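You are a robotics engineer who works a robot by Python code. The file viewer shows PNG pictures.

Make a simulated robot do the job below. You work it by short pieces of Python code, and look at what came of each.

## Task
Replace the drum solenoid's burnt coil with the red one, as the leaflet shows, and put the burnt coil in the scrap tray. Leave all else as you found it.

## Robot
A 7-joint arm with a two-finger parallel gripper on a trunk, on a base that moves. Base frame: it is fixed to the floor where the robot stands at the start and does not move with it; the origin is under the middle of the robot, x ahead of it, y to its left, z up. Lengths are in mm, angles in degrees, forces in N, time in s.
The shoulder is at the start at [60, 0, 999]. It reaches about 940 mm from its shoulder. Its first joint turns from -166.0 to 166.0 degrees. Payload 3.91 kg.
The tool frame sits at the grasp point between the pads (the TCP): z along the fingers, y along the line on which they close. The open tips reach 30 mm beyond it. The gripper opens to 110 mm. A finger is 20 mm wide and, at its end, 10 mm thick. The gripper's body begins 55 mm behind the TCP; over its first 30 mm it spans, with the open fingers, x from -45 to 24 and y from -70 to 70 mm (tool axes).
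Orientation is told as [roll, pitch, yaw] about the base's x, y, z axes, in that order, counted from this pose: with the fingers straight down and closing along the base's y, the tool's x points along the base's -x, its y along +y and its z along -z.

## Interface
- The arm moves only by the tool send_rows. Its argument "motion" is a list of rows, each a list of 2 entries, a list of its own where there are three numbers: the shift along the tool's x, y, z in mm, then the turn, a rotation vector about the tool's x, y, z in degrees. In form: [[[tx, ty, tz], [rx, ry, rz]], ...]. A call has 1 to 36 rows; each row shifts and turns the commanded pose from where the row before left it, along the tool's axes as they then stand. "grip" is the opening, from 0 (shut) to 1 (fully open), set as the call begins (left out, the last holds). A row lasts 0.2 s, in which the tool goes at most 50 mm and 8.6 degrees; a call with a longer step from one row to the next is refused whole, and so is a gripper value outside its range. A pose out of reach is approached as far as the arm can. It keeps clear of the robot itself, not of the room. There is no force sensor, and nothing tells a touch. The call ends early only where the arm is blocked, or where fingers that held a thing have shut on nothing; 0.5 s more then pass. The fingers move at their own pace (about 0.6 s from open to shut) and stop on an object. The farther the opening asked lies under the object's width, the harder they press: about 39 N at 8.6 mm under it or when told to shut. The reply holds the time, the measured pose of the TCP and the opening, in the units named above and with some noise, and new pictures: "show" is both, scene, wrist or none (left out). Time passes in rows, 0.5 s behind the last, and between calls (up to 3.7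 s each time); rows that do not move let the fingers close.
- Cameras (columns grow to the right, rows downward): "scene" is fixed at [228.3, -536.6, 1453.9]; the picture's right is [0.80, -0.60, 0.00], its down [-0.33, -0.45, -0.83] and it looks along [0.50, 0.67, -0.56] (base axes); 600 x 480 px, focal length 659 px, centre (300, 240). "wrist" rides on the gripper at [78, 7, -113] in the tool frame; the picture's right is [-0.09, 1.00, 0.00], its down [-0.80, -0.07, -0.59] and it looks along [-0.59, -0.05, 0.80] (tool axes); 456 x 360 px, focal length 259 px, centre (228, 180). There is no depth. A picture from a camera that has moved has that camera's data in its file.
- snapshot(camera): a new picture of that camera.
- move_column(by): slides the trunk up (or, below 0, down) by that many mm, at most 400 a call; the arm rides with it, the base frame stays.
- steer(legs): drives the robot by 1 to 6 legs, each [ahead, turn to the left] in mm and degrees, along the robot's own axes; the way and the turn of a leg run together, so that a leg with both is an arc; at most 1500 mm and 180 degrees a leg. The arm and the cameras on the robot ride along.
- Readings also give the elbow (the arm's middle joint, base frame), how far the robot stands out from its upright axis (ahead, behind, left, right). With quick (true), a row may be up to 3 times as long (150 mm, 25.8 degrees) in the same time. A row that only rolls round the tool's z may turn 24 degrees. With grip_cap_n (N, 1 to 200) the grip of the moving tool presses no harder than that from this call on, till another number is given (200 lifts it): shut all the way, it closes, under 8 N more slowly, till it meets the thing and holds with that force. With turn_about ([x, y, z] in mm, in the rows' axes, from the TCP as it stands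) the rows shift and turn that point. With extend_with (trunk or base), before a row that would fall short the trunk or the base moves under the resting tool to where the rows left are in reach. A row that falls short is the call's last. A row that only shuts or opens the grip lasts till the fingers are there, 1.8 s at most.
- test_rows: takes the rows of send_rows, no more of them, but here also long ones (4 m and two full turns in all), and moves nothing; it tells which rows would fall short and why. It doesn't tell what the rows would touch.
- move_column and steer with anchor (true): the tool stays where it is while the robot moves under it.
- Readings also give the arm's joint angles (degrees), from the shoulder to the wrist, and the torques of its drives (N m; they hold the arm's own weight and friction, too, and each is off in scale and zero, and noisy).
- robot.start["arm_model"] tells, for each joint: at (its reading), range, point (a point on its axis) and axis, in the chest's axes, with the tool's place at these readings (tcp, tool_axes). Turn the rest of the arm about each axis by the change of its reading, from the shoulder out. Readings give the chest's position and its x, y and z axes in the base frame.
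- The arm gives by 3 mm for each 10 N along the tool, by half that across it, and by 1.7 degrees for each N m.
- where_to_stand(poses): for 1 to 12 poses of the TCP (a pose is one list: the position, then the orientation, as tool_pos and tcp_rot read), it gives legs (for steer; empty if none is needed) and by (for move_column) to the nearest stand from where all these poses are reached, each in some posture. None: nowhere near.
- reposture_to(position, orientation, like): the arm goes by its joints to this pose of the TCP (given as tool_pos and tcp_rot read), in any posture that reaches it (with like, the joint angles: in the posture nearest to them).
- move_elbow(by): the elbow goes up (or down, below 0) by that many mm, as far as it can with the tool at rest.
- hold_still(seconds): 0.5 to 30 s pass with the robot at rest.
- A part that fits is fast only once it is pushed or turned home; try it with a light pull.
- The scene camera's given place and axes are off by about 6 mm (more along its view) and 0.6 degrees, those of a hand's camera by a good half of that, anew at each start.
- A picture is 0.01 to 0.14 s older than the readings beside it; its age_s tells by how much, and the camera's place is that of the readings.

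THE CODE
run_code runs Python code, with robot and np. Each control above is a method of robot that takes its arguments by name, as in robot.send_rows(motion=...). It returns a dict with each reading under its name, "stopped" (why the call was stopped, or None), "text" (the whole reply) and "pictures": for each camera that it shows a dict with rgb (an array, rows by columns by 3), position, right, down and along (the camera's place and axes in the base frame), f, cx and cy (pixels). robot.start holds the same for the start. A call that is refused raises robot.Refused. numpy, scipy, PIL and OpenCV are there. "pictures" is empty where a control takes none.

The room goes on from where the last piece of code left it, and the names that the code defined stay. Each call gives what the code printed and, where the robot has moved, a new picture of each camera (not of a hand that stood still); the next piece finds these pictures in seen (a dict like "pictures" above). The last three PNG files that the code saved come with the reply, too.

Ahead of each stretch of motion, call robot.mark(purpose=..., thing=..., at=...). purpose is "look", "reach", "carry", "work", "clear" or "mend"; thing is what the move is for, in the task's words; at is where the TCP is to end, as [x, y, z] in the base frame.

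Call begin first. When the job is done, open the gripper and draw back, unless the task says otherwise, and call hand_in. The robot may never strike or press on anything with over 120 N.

Request:
begin()

```text
The code runs in /workdir/runs/start0.
clock: 0.0
tool_pos: [275.2, -221.0, 1018.4]
tcp_rot: [0.0, 0.0, 0.0]
grip_width: 109.7
joint angles: [16.1, -7.4, -27.4, 129.4, -4.1, 57.3, -41.2]
joint torques: [0.12, -5.61, 0.61, -7.69, 0.01, -0.06, 0.05]
elbow: [40.2, -9.9, 1379.5]
trunk travel left (down, up): [-444.0, 166.0]
robot x, y, heading: [1.8, 0.0, -0.0]
stands out: [333.0, 250.0, 258.0, 292.0]
chest position: [0.4, -0.3, 999.0]
chest axes: [[1.0, 0.0, 0.0], [0.0, 1.0, 0.0], [0.0, 0.0, 1.0]]
at 0 s; pictures: scene, wrist
```

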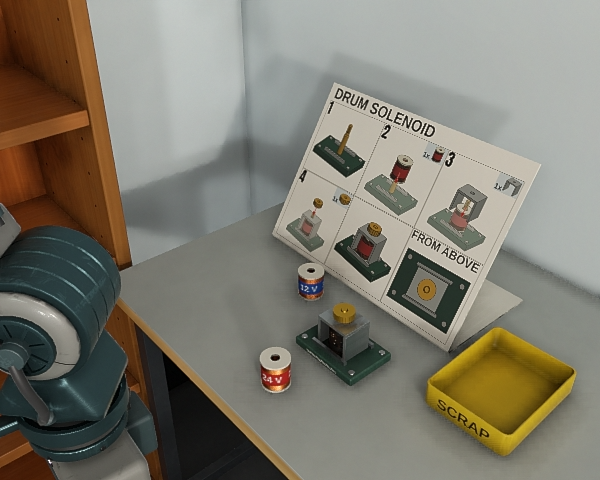

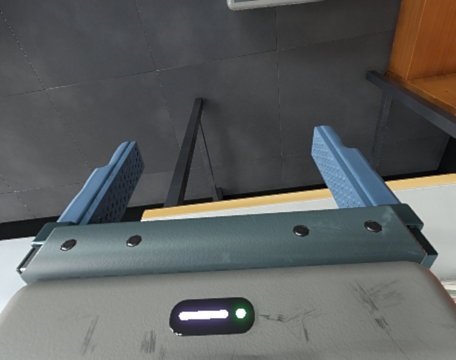

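```python
from PIL import Image
import cv2
print(robot.start.keys())
print(robot.start['arm_model'])
P=robot.start['pictures']
for k,v in P.items(): print(k,{a:b for a,b in v.items() if a!='rgb'})
ims=[robot.snapshot(camera='scene')['pictures']['scene']['rgb'].astype(float) for i in range(10)]
av=np.mean(ims,0).astype(np.uint8)
def crop(im,x0,y0,x1,y1,s,name):
    Image.fromarray(im[y0:y1,x0:x1]).resize(((x1-x0)*s,(y1-y0)*s),Image.BICUBIC).save(name)
crop(av,265,75,550,355,4,'a.png')
crop(av,245,250,405,410,7,'b.png')
S0=av
```

```text
dict_keys(['stopped', 'text', 'clock', 'tool_pos', 'tcp_rot', 'grip_width', 'joint angles', 'joint torques', 'elbow', 'trunk travel left (down, up)', 'robot x, y, heading', 'stands out', 'chest position', 'chest axes', 'pictures', 'arm_model'])
{'at': [16.12, -7.43, -27.44, 129.39, -4.06, 57.28, -41.16], 'range': [[-164.0, 164.0], [-84.0, 118.0], [-147.0, 147.0], [2.0, 147.0], [-164.0, 164.0], [-115.0, 115.0], [-172.0, 172.0]], 'point': [[60.0, 0.0, -159.9], [60.0, 0.0, 0.1], [45.8, 4.1, 113.1], [39.9, -12.4, 381.2], [124.5, -89.8, 352.4], [275.2, -221.6, 223.7], [275.2, -221.6, 153.7]], 'axis': [[0.0, 0.0, -1.0], [0.2776, 0.9607, 0.0], [-0.1242, 0.0359, 0.9916], [0.6853, 0.7258, 0.0596], [0.6334, -0.5537, -0.5406], [0.6582, 0.7529, 0.0], [0.0, 0.0, -1.0]], 'slides': [False, False, False, False, False, False, False], 'tcp': [275.2, -221.6, 18.7], 'tool_axes': [[-1.0, 0.0001, 0.0], [0.0001, 1.0, 0.0], [0.0, 0.0, -1.0]]}
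scene {'position': array([ 228.3, -536.6, 1453.9]), 'right': array([ 0.8004, -0.5994,  0.    ]), 'down': array([-0.3333, -0.4451, -0.8311]), 'along': array([ 0.4982,  0.6653, -0.5561]), 'f': 659.4, 'cx': 300.0, 'cy': 240.0, 'age_s': 0.051}
wrist {'position': array([ 195.9, -213.1, 1130.7]), 'right': array([ 0.0872,  0.9962, -0.0012]), 'down': array([ 0.8008, -0.0695,  0.595 ]), 'along': array([ 0.5926, -0.0529, -0.8038]), 'f': 258.6, 'cx': 228.0, 'cy': 180.0, 'age_s': 0.035}
at 0 s; pictures: a.png, b.png
```

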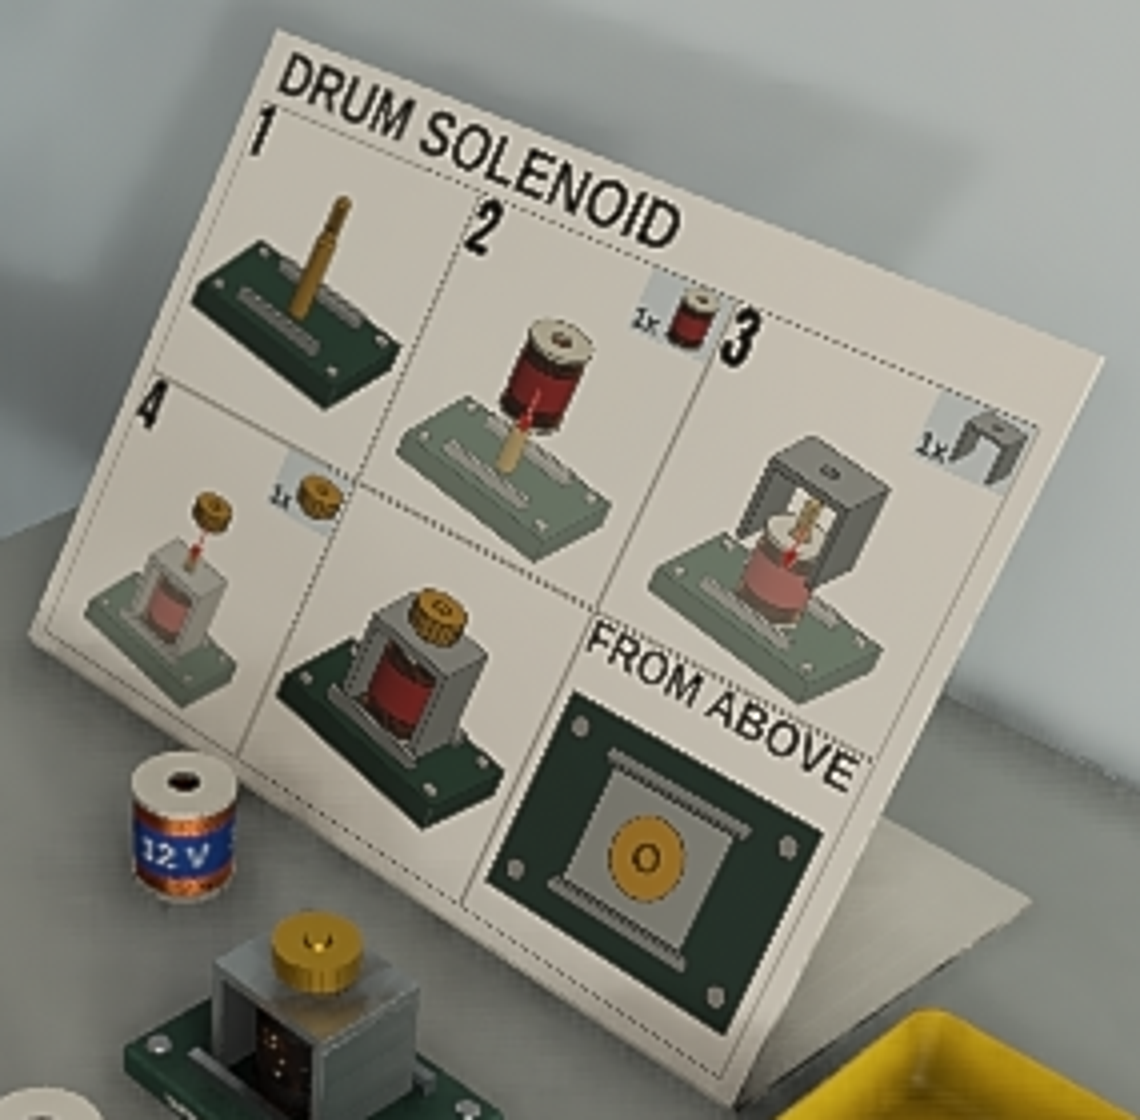

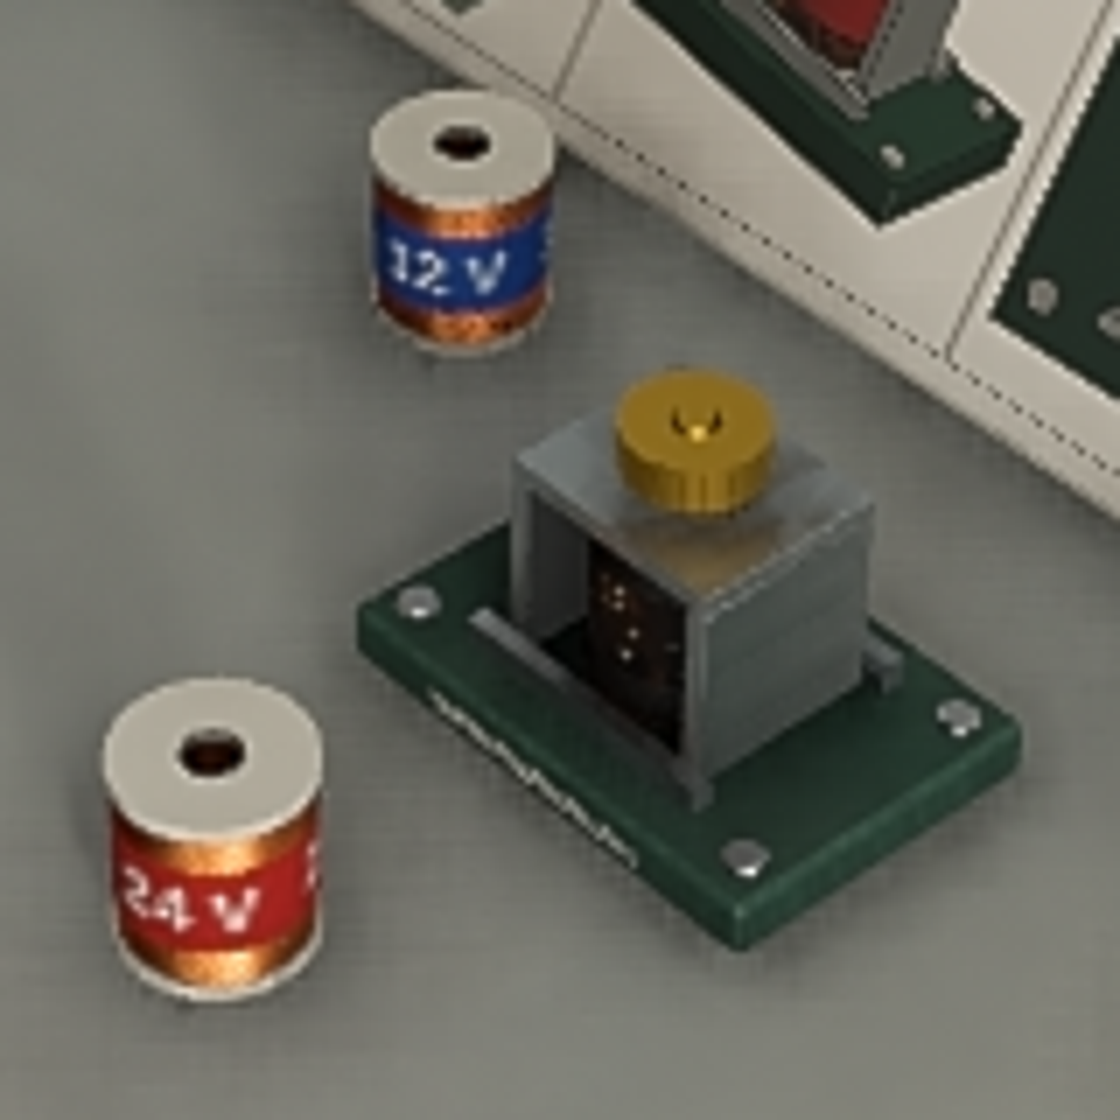

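```python
ims=[robot.snapshot(camera='scene')['pictures']['scene']['rgb'].astype(float) for i in range(20)]
S0=np.mean(ims,0).astype(np.uint8)
ims=[robot.snapshot(camera='wrist')['pictures']['wrist'] for i in range(10)]
W0=dict(ims[0]);W0['rgb']=np.mean([i['rgb'] for i in ims],0).astype(np.uint8)
SC=dict(P['scene']);SC['rgb']=S0
src=np.float32([[334,82.5],[541,164],[448.5,351],[272,234]])
dst=np.float32([[0,0],[1400,0],[1400,1000],[0,1000]])
Image.fromarray(cv2.warpPerspective(S0,cv2.getPerspectiveTransform(src,dst),(1400,1000),flags=cv2.INTER_CUBIC)).save('a.png')
crop(W0['rgb'],0,0,456,360,3,'b.png')
crop(S0,0,0,600,480,2,'c.png')
print([i['position'] for i in ims])
```

```text
[array([ 195.9, -213.1, 1130.7]), array([ 195.9, -213.1, 1130.7]), array([ 195.9, -213.1, 1130.7]), array([ 195.9, -213.1, 1130.7]), array([ 195.9, -213.1, 1130.7]), array([ 195.9, -213.1, 1130.7]), array([ 195.9, -213.1, 1130.7]), array([ 195.9, -213.1, 1130.7]), array([ 195.9, -213.1, 1130.7]), array([ 195.9, -213.1, 1130.7])]
at 0 s; pictures: a.png, b.png, c.png
```

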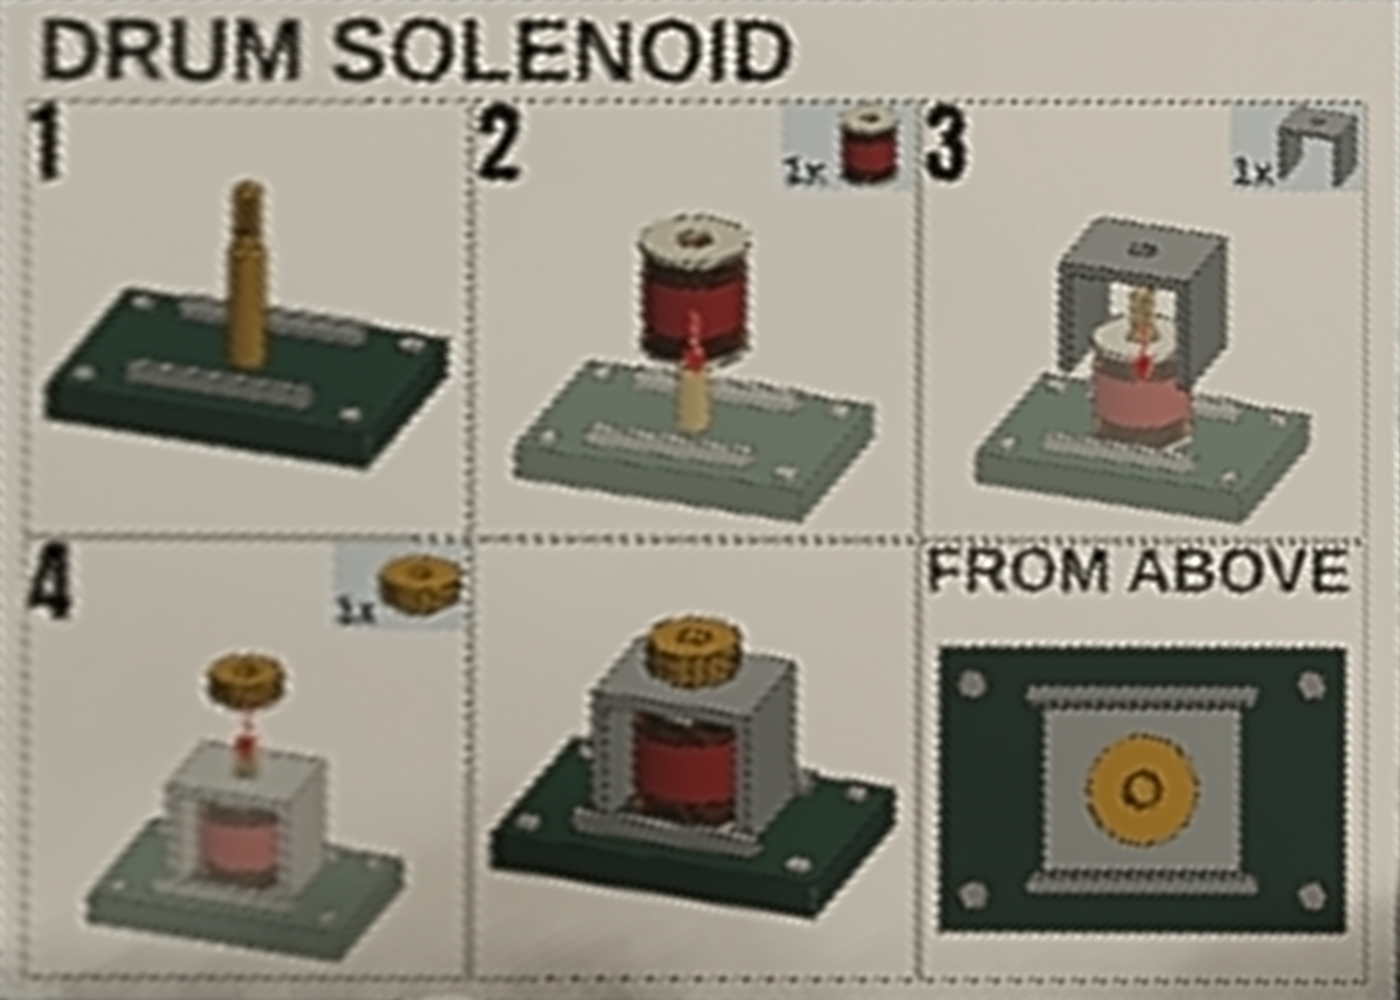

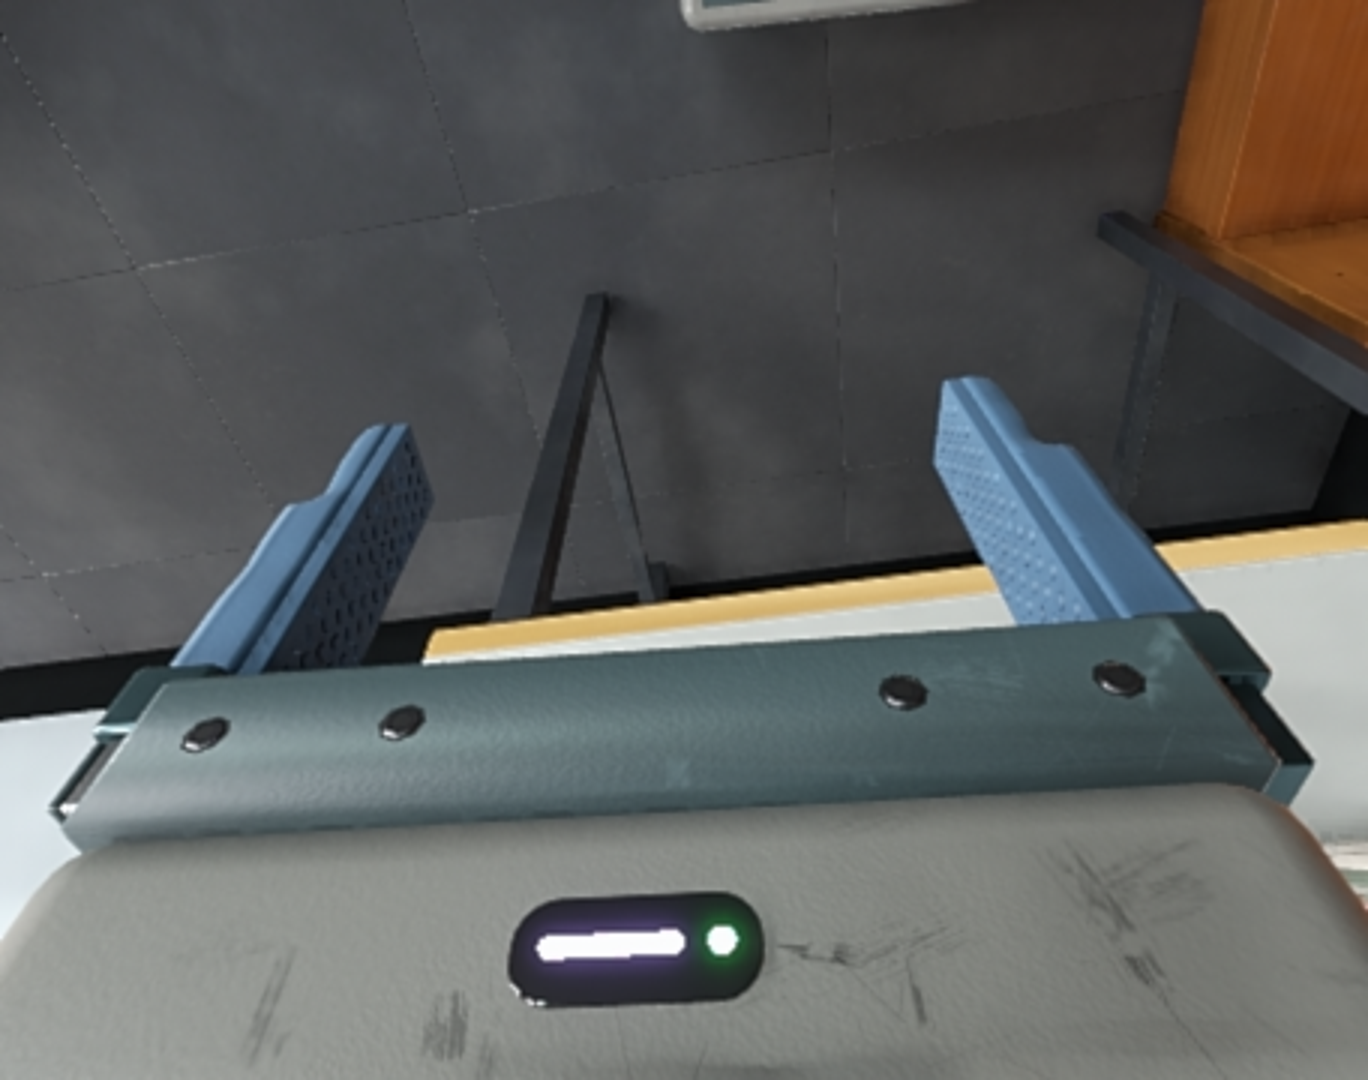

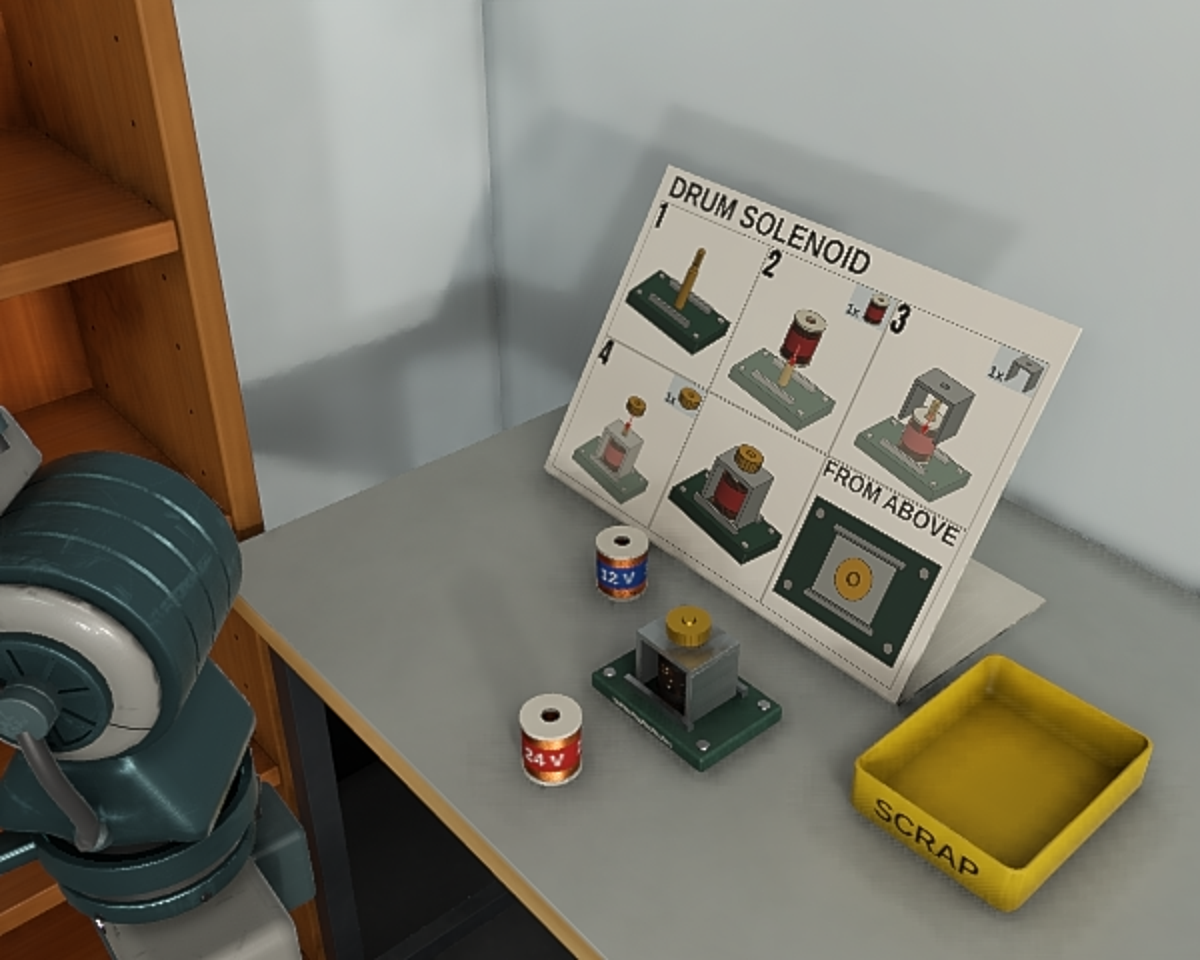

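```python
from scipy.spatial.transform import Rotation as Rot
np.set_printoptions(precision=2,suppress=True)
def ray(c,u,v):
    d=c['along']+c['right']*(u-c['cx'])/c['f']+c['down']*(v-c['cy'])/c['f']
    return d/np.linalg.norm(d)
def onz(c,u,v,z):
    d=ray(c,u,v);return c['position']+d*(z-c['position'][2])/d[2]
def proj(c,p):
    q=np.asarray(p,float)-c['position'];w=q@c['along']
    return np.stack([c['cx']+c['f']*(q@c['right'])/w,c['cy']+c['f']*(q@c['down'])/w],-1)
for z in (800,820,840,860,880,900):
    print(z,onz(SC,242/2,598/2,z),onz(SC,603/2,958/2,z),onz(W0,425/3,660/3,z),onz(W0,990/3,590/3,z),onz(W0,1367/3,552/3,z))
```

```text
800 [488.74 280.89 800.  ] [ 517.53 -153.25  800.  ] [ 515.44 -397.3   800.  ] [488.9  -68.22 800.  ] [479.26 128.99 800.  ]
820 [480.77 255.88 820.  ] [ 508.69 -164.98  820.  ] [ 496.11 -386.16  820.  ] [471.18 -76.98 820.  ] [462.12 108.3  820.  ]
840 [472.81 230.88 840.  ] [ 499.84 -176.7   840.  ] [ 476.79 -375.02  840.  ] [453.46 -85.74 840.  ] [444.99  87.61 840.  ]
860 [464.84 205.88 860.  ] [ 490.99 -188.43  860.  ] [ 457.46 -363.88  860.  ] [435.74 -94.51 860.  ] [427.85  66.92 860.  ]
880 [456.87 180.87 880.  ] [ 482.15 -200.15  880.  ] [ 438.14 -352.74  880.  ] [ 418.02 -103.27  880.  ] [410.71  46.24 880.  ]
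900 [448.91 155.87 900.  ] [ 473.3  -211.88  900.  ] [ 418.81 -341.6   900.  ] [ 400.3  -112.03  900.  ] [393.58  25.55 900.  ]
at 0 s; pictures: none, as the robot has not moved
```

```python
def B(x,y): return (245+(x+.5)/7-.5,250+(y+.5)/7-.5)
for z in (730,750,770):
    print('z',z)
    print('plate bottom',[onz(SC,*B(*p),z) for p in [(358,648),(740,950),(1021,765)]])
    print('plate top',[onz(SC,*B(*p),z+12) for p in [(358,605),(740,905),(1021,725)]])
    print('red top',onz(SC,*B(213,755),z+44),onz(SC,*B(104,757),z+44),onz(SC,*B(323,757),z+44),'bottom front',onz(SC,*B(218,1002),z))
    print('blue top',onz(SC,*B(462,144),z+44))
    print('yoke top',[onz(SC,*B(*p),z+12+54) for p in [(513,458),(700,600),(875,497)]], 'bottom',onz(SC,*B(864,680),z+12))
    print('nut',[onz(SC,*B(*p),z+12+54+14) for p in [(696,418),(616,420),(776,420)]])
    print('tray',[onz(SC,p[0]/2,p[1]/2,z+35) for p in [(855,762),(1015,872),(1153,742),(995,655)]])
    print('leaflet',[onz(SC,*p,z) for p in [(272,234),(448.5,351),(523,300)]], [onz(SC,*p,z+230) for p in [(334,82.5),(541,164)]])
```

```text
z 730
plate bottom [array([694.84,  97.88, 730.  ]), array([704.04, -25.88, 730.  ]), array([790.15, -20.91, 730.  ])]
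plate top [array([695.62,  98.86, 742.  ]), array([704.5 , -24.56, 742.  ]), array([789.48, -20.3 , 742.  ])]
red top [622.76  51.23 774.  ] [604.17  64.41 774.  ] [640.82  36.96 774.  ] bottom front [606.92  28.43 730.  ]
blue top [795.71 190.51 774.  ]
yoke top [array([715.65,  68.53, 796.  ]), array([718.8,   8.7, 796. ]), array([770.43,  11.28, 796.  ])] bottom [771.35  11.24 742.  ]
nut [array([745.27,  42.36, 810.  ]), array([730.96,  52.23, 810.  ]), array([758.71,  31.45, 810.  ])]
tray [array([ 774.39, -110.18,  765.  ]), array([ 786.7, -241.2,  765. ]), array([ 961.52, -225.65,  765.  ]), array([945.44, -95.47, 765.  ])]
leaflet [array([844.92, 380.32, 730.  ]), array([875.59, -62.96, 730.  ]), array([1074.62,  -52.92,  730.  ])] [array([1083.37,  486.46,  960.  ]), array([1117.95,   -2.76,  960.  ])]
z 750
plate bottom [array([681.95,  80.35, 750.  ]), array([690.89, -39.99, 750.  ]), array([774.63, -35.16, 750.  ])]
plate top [array([682.49,  81.01, 762.  ]), array([691.12, -38.94, 762.  ]), array([773.71, -34.81, 762.  ])]
red top [611.15  33.94 794.  ] [593.12  46.73 794.  ] [628.69  20.09 794.  ] bottom front [596.46  12.82 750.  ]
blue top [779.02 169.12 794.  ]
yoke top [array([700.84,  50.13, 816.  ]), array([703.89,  -7.88, 816.  ]), array([753.95,  -5.38, 816.  ])] bottom [756.09  -4.15 762.  ]
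nut [array([729.21,  24.38, 830.  ]), array([715.35,  33.94, 830.  ]), array([742.23,  13.81, 830.  ])]
tray [array([ 758.54, -122.56,  785.  ]), array([ 770.49, -249.78,  785.  ]), array([ 940.23, -234.68,  785.  ]), array([ 924.62, -108.28,  785.  ])]
leaflet [array([827.88, 354.99, 750.  ]), array([857.71, -76.05, 750.  ]), array([1051.24,  -66.28,  750.  ])] [array([1048.75,  445.03,  980.  ]), array([1081.93,  -24.38,  980.  ])]
z 770
plate bottom [array([669.06,  62.82, 770.  ]), array([677.75, -54.11, 770.  ]), array([759.11, -49.41, 770.  ])]
plate top [array([669.36,  63.16, 782.  ]), array([677.74, -53.33, 782.  ]), array([757.95, -49.31, 782.  ])]
red top [599.55  16.65 814.  ] [582.06  29.05 814.  ] [616.55   3.22 814.  ] bottom front [586.    -2.79 770.  ]
blue top [762.32 147.73 814.  ]
yoke top [array([686.02,  31.74, 836.  ]), array([688.98, -24.45, 836.  ]), array([737.47, -22.03, 836.  ])] bottom [740.84 -19.54 782.  ]
nut [array([713.15,   6.39, 850.  ]), array([699.73,  15.66, 850.  ]), array([725.76,  -3.83, 850.  ])]
tray [array([ 742.68, -134.94,  805.  ]), array([ 754.28, -258.36,  805.  ]), array([ 918.95, -243.71,  805.  ]), array([ 903.8 , -121.09,  805.  ])]
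leaflet [array([810.85, 329.66, 770.  ]), array([839.83, -89.13, 770.  ]), array([1027.86,  -79.65,  770.  ])] [array([1014.12,  403.61, 1000.  ]), array([1045.9,  -46. , 1000. ])]
at 0 s; pictures: none, as the robot has not moved
```

```python
poses=[[729,24,850,0,0,0],[729,24,940,0,0,0],[729,24,850,0,0,-160],[729,24,850,0,0,160],[611,34,790,0,0,0],[840,-178,800,0,0,0],[840,-178,880,0,0,0],[630,-120,782,0,0,0]]
print(robot.where_to_stand(poses=poses))
R0=np.diag([-1.,1,-1])
def Rm(rpy): return Rot.from_euler('xyz',rpy,degrees=True).as_matrix()@R0
r=robot.snapshot(camera='wrist');print(r['text'], r.keys())
```

```text
{'stopped': None, 'text': 'legs: [[225.0, 0.0]]\nby: 0.0', 'legs': [[225.0, 0.0]], 'by': 0.0, 'pictures': {}}
taken dict_keys(['stopped', 'text', 'taken', 'pictures'])
at 0 s; pictures: scene, wrist
```

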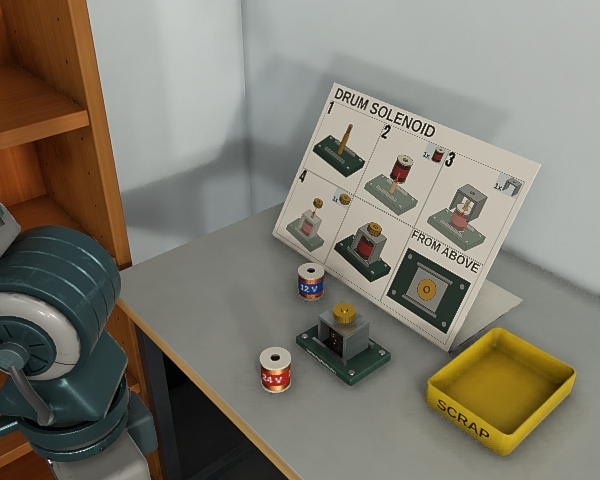

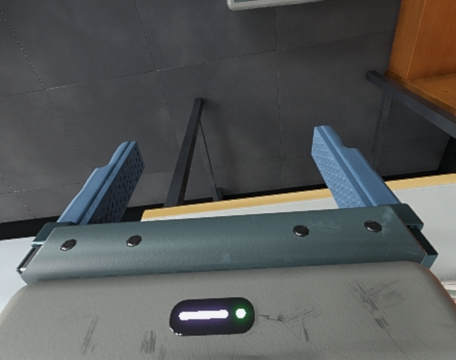

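```python
for p in [(1160,215),(1222,240),(1105,215),(597,295)]: print(onz(W0,p[0]/3,p[1]/3,0))
for z in (100,200,300):print(onz(W0,700/3,30/3,z))
print(robot.where_to_stand(poses=poses[:2]+poses[4:]))
print(robot.where_to_stand(poses=poses[:4]))
print(robot.where_to_stand(poses=poses[:5]+[[820,-178,800,0,0,0],[820,-178,880,0,0,0]]))
```

```text
[529.2  417.21   0.  ]
[571.16 513.39   0.  ]
[522.59 341.48   0.  ]
[ 572.12 -375.79    0.  ]
[ 254.52 -201.6   100.  ]
[ 248.83 -202.71  200.  ]
[ 243.15 -203.83  300.  ]
{'stopped': None, 'text': 'legs: [[225.0, 0.0]]\nby: 0.0', 'legs': [[225.0, 0.0]], 'by': 0.0, 'pictures': {}}
{'stopped': None, 'text': 'legs: [[150.0, 0.0]]\nby: 0.0', 'legs': [[150.0, 0.0]], 'by': 0.0, 'pictures': {}}
{'stopped': None, 'text': 'legs: [[225.0, 0.0]]\nby: 0.0', 'legs': [[225.0, 0.0]], 'by': 0.0, 'pictures': {}}
at 0 s; pictures: scene, wrist
```

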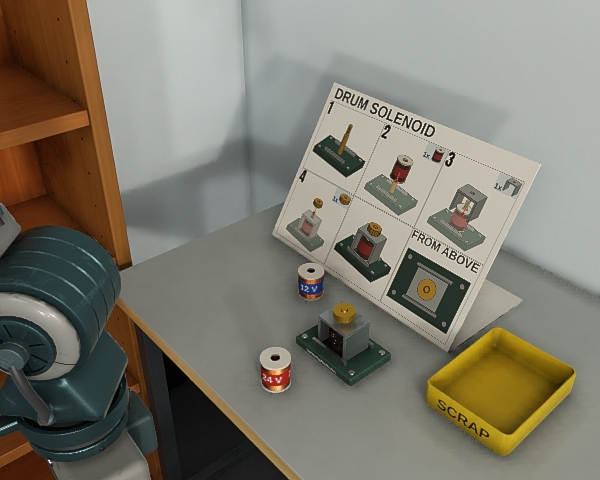

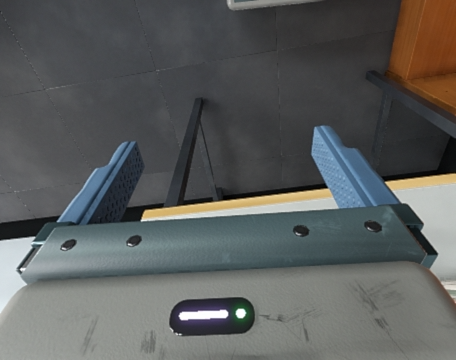

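```python
robot.mark(purpose='reach',thing='drum solenoid',at=[475,-221,1018])
r=robot.steer(legs=[[200,0]]);print(r['text'])
print({a:b for a,b in r['pictures']['scene'].items() if a!='rgb'})
```

```text
clock: 1.7
tool_pos: [474.5, -220.9, 1017.8]
tcp_rot: [0.0, 0.0, 0.0]
grip_width: 109.7
joint angles: [16.1, -7.4, -27.4, 129.4, -4.1, 57.3, -41.1]
joint torques: [0.23, -5.72, 0.56, -7.32, 0.11, -0.17, 0.0]
elbow: [239.9, -13.0, 1377.7]
trunk travel left (down, up): [-444.0, 166.0]
robot x, y, heading: [198.2, -1.2, 0.2]
stands out: [333.0, 250.0, 258.0, 292.0]
chest position: [198.0, 0.5, 999.5]
chest axes: [[1.0, 0.0, 0.0003], [0.0, 1.0, 0.0], [-0.0003, 0.0, 1.0]]
{'position': array([ 228.3, -536.6, 1453.9]), 'right': array([ 0.8, -0.6,  0. ]), 'down': array([-0.33, -0.45, -0.83]), 'along': array([ 0.5 ,  0.67, -0.56]), 'f': 659.4, 'cx': 300.0, 'cy': 240.0, 'age_s': 0.033}
at 2 s; pictures: scene, wrist
```

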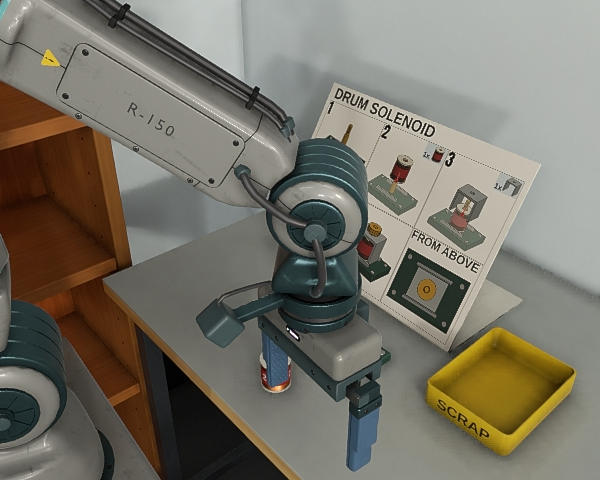

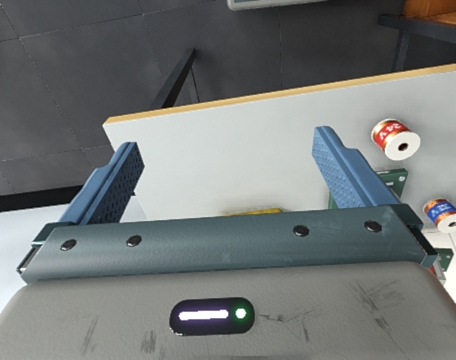

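```python
def snap(cam,n=6):
    ims=[robot.snapshot(camera=cam)['pictures'][cam] for i in range(n)]
    c=dict(ims[-1]);c['rgb']=np.mean([i['rgb'] for i in ims],0).round().astype(np.uint8);return c
def tri(obs):
    A=np.zeros((3,3));b=np.zeros(3)
    for c,u,v in obs:
        d=ray(c,u,v);M=np.eye(3)-np.outer(d,d);A+=M;b+=M@c['position']
    p=np.linalg.solve(A,b)
    return p,[proj(c,p)-[u,v] for c,u,v in obs]
W1=snap('wrist');S1=snap('scene');W1['r']=r
print(tri([(W1,403.5,147),(SC,*B(213,753))]))
print(tri([(W1,102.5,123.5),(W0,424/3,660/3)]))
crop(W1['rgb'],300,90,456,270,6,'a.png')
crop(S1['rgb'],180,250,420,480,4,'b.png')
```

```text
(array([598.11,  17.47, 810.57]), [array([0.81, 2.25]), array([-1.15,  2.19])])
(array([ 535.39, -409.31,  779.21]), [array([-0.12,  0.01]), array([ 0.08, -0.03])])
at 2 s; pictures: a.png, b.png
```

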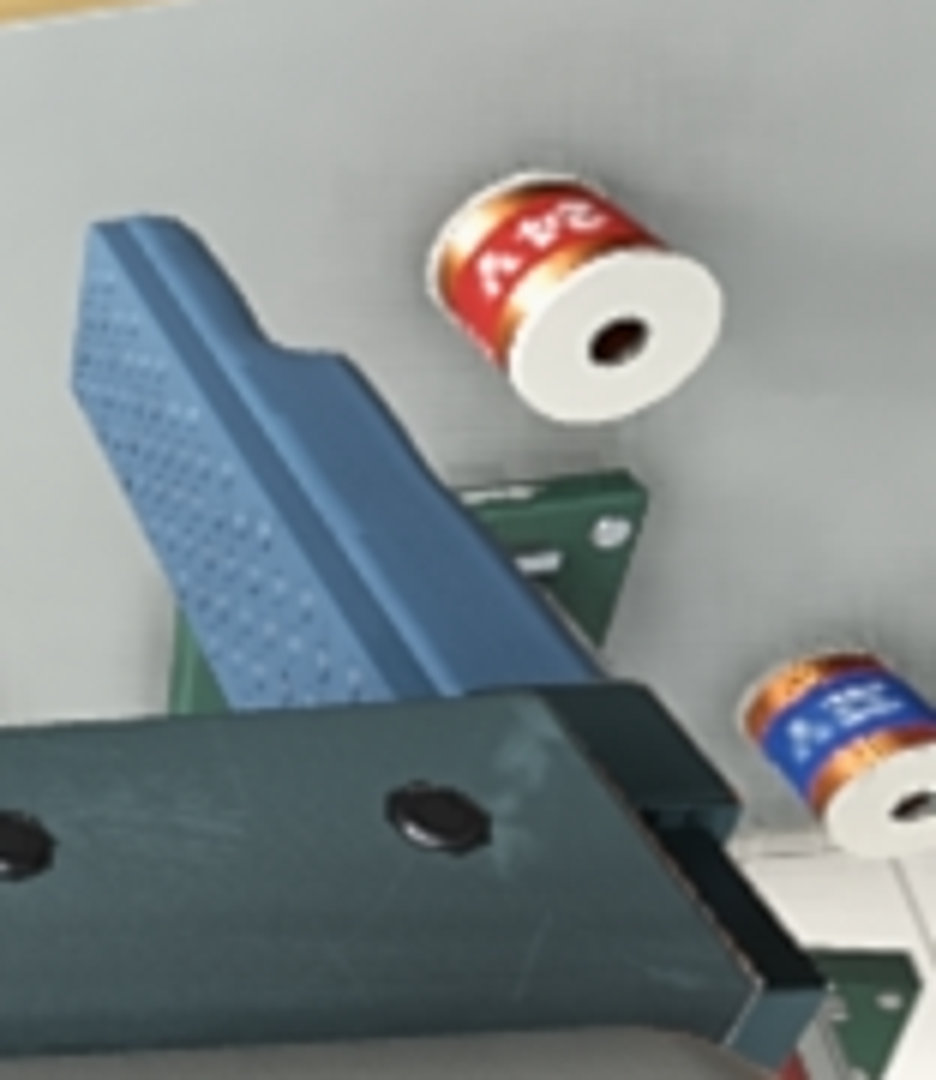

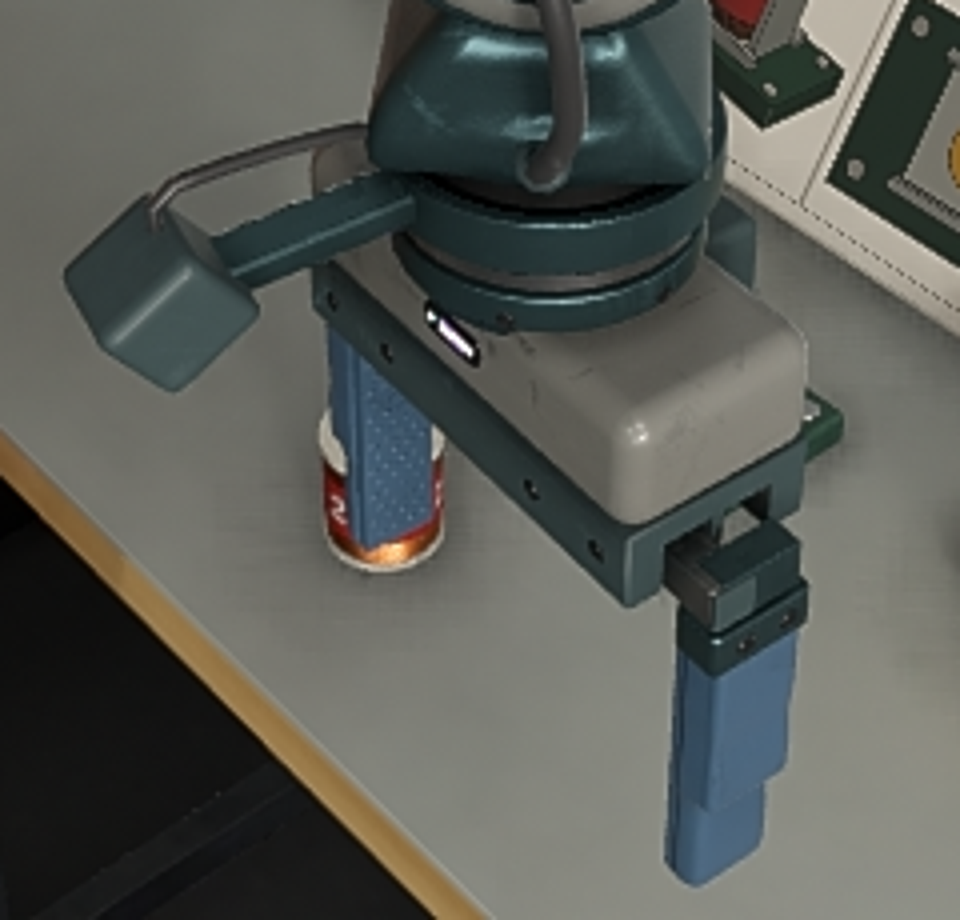

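```python
CMD=np.array([*r['tool_pos'],0.0])   # x,y,z,yaw
LOG=[]
def rows_of(pts,start=None):
    a=np.array(CMD if start is None else start,float);rows=[]
    for b in pts:
        b=np.array(b,float);Ra=Rm([0,0,a[3]])
        rows.append([[float(round(x,3)) for x in Ra.T@(b[:3]-a[:3])],[0.,0.,float(round(-(b[3]-a[3]),3))]]);a=b
    return rows
def path(wps,v=40,w=8.4,blend=25,ease=True):
    P_=[np.array(CMD,float)]+[np.array(x,float) for x in wps]
    D=[P_[0]]
    for i in range(1,len(P_)-1):
        a,b,c=P_[i-1:i+2]
        la=np.linalg.norm((a-b)[:3])+1e-9;lc=np.linalg.norm((c-b)[:3])+1e-9
        p0=b+(a-b)*min(blend/la,.5);p2=b+(c-b)*min(blend/lc,.5)
        for t in np.linspace(0,1,12):D.append((1-t)**2*p0+2*t*(1-t)*b+t*t*p2)
    D.append(P_[-1]);D=np.array(D);d=np.diff(D,axis=0)
    s=np.r_[0,np.cumsum(np.maximum(np.linalg.norm(d[:,:3],axis=1)/v,abs(d[:,3])/w)+1e-9)]
    T=s[-1]
    if ease and T>1:
        n=max(int(np.ceil(T-1)),0);st=np.r_[.5,np.ones(n),.5]
    else: st=np.ones(max(1,int(np.ceil(T))))
    ss=np.cumsum(st)/st.sum()*T
    return [np.array([np.interp(x,s,D[:,k]) for k in range(4)]) for x in ss]
def send(pts,quiet=False,**kw):
    global CMD,r
    r=robot.send_rows(motion=rows_of(pts),**kw)
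    CMD=np.array(pts[-1],float);LOG.append((CMD.copy(),r))
    if r['stopped']:print('STOPPED',r['stopped'],r['text'])
    if not quiet:print('t',r['clock'],'cmd',CMD,'pos',r['tool_pos'],r['tcp_rot'],'grip',r['grip_width'],'\n  q',r['joint angles'],'\n  tq',r['joint torques'])
    return r
def go(*wps,v=40,w=8.4,blend=25,ease=True,**kw): return send(path(wps,v,w,blend,ease),**kw)
def wsnap(n=6):
    c=snap('wrist',n);c['r']=r;c['cmd']=CMD.copy();return c
print(robot.test_rows(motion=rows_of([[690,-10,950,-30],[711,4,925,-100],[711,4,880,-160]]))['text'])
robot.mark(purpose='reach',thing='solenoid nut',at=[690,-10,950])
go([690,-10,950,-30],grip=0.6)
W2=wsnap();crop(W2['rgb'],0,0,456,260,3,'a.png')
```

```text
every row is in reach
t 4.0 cmd [690. -10. 950. -30.] pos [690.4, -10.1, 950.3] [-0.1, 0.2, -29.9] grip 66.4 
  q [-4.9, 16.2, -7.3, 114.5, 2.6, 49.7, 26.2] 
  tq [0.58, -15.01, -0.16, -7.09, 0.13, -0.08, 0.02]
at 4 s; pictures: scene, wrist, a.png
```

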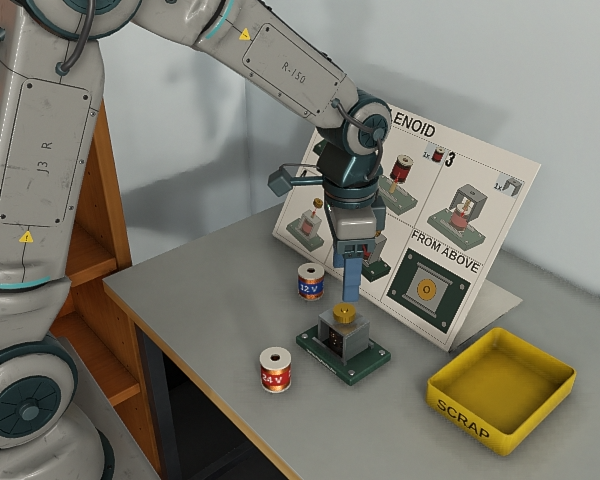

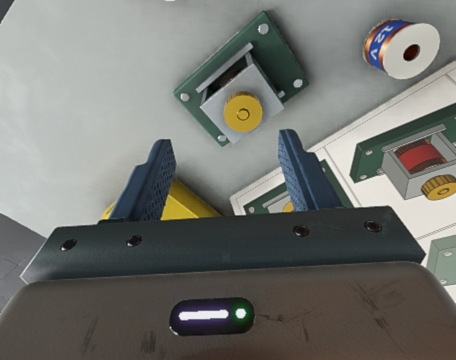

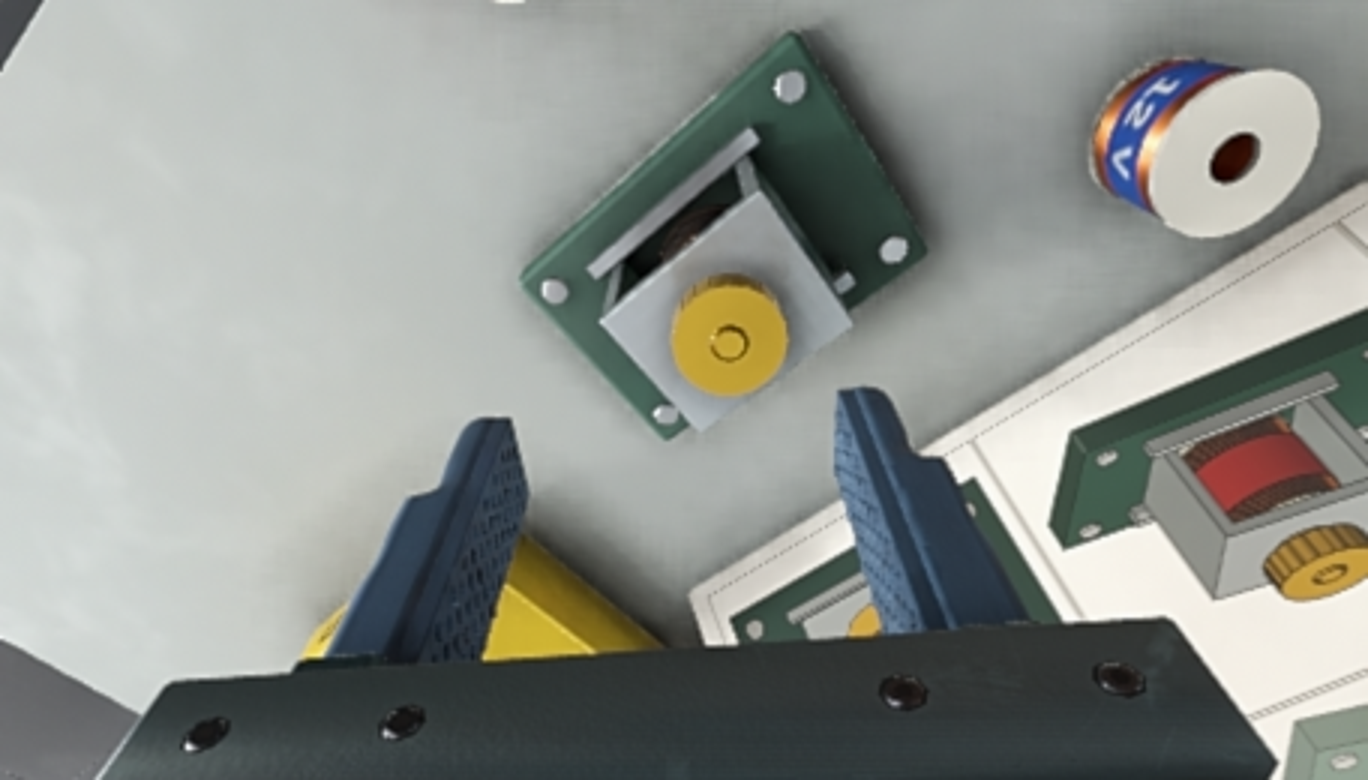

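```python
def U(x,y,s=3,x0=0,y0=0): return (x0+(x+.5)/s-.5,y0+(y+.5)/s-.5)
p,res=tri([(W2,*U(729,341)),(SC,*B(696,418))]);print(p,res)
print(tri([(W2,*U(1234,157)),(SC,*B(462,144))]))
print(tri([(W2,*U(1234,157)),(W1,*U(915,803,6,300,90))]))
print(tri([(W2,*U(790,87)),(W1,*U(612,531,6,300,90))]))
assert np.linalg.norm(p-[711,4,855])<20
robot.mark(purpose='reach',thing='solenoid nut',at=[p[0],p[1],930])
go([p[0],p[1],930,-95])
W3=wsnap();crop(W3['rgb'],0,0,456,260,3,'a.png')
```

```text
[701.16  -3.29 860.82] [array([0.66, 3.52]), array([-1.86,  0.89])]
(array([748.55, 134.31, 826.96]), [array([-0.35,  3.62]), array([-1.65,  0.52])])
(array([750.16, 139.02, 818.22]), [array([ 0.12, -0.2 ]), array([-0.1 ,  0.05])])
(array([666.3 ,  44.6 , 790.08]), [array([ 0.1 , -0.52]), array([-0.23,  0.17])])
t 6.3 cmd [701.16  -3.29 930.   -95.  ] pos [702.5, -3.7, 928.6] [-0.2, -0.1, -95.0] grip 66.4 
  q [-15.4, 20.1, -18.8, 113.7, 8.4, 47.7, 87.0] 
  tq [0.32, -15.01, -0.81, -6.94, -0.04, -0.04, 0.02]
at 6 s; pictures: scene, wrist, a.png
```

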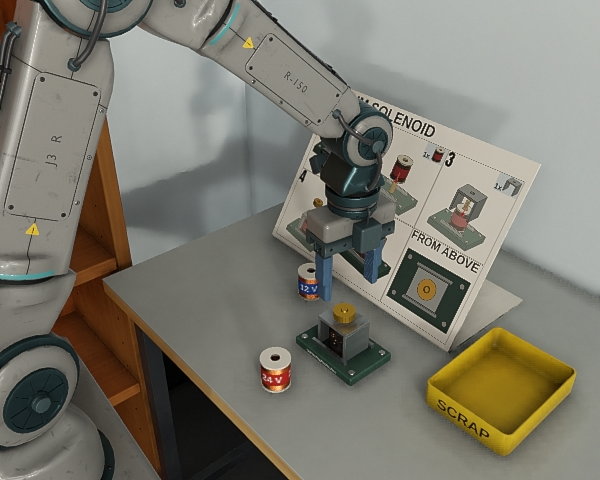

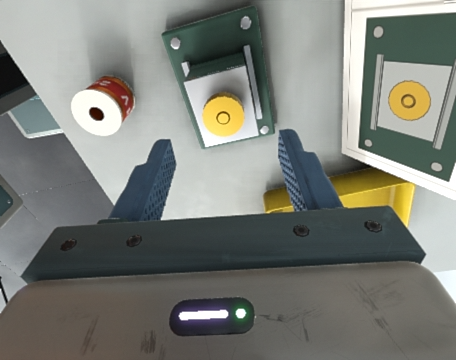

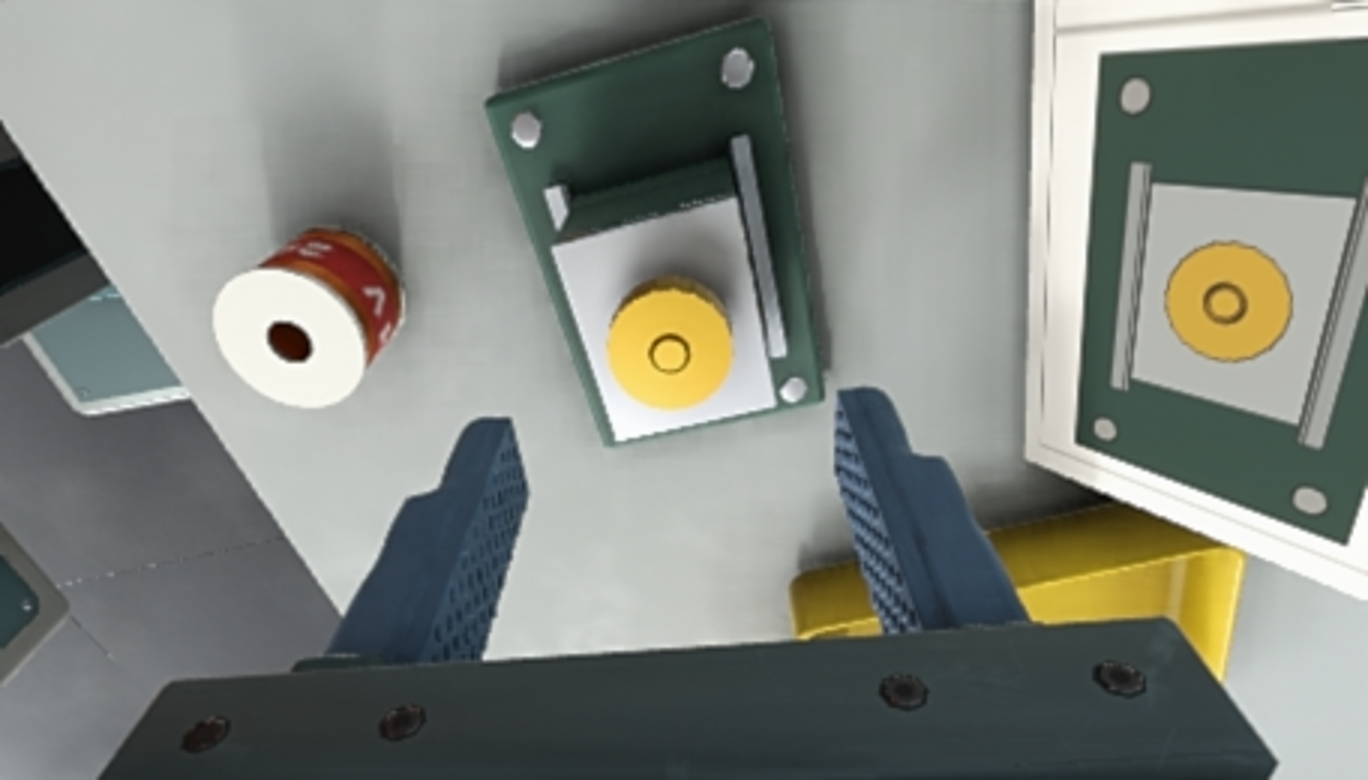

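```python
p,res=tri([(W2,*U(729,341)),(W3,*U(669.5,353))]);print(p,res)
print(tri([(W1,403.5,147),(W3,*U(289,341))]))
print(robot.test_rows(motion=rows_of([[p[0],p[1],905,-160],[p[0],p[1],870,-160],[p[0],p[1],870,0],[p[0],p[1],870,160]]))['text'])
assert np.linalg.norm(p-[703,0,855])<12
robot.mark(purpose='reach',thing='solenoid nut',at=[p[0],p[1],905])
go([p[0],p[1],905,-160])
W4=wsnap();crop(W4['rgb'],0,0,456,260,3,'a.png');S4=snap('scene')
```

```text
[697.71  -1.18 861.07] [array([ 0.55, -1.08]), array([0.74, 1.08])]
(array([585.1 ,   6.6 , 824.08]), [array([ 1.04, -0.55]), array([1.51, 0.82])])
every row is in reach
t 8.5 cmd [ 697.71   -1.18  905.   -160.  ] pos [698.0, -0.9, 905.8] [-0.1, -0.2, -159.8] grip 66.4 
  q [-26.3, 24.2, -32.1, 115.7, 18.0, 45.2, 143.4] 
  tq [0.7, -14.78, -1.64, -6.87, 0.04, -0.07, 0.01]
at 8 s; pictures: scene, wrist, a.png
```

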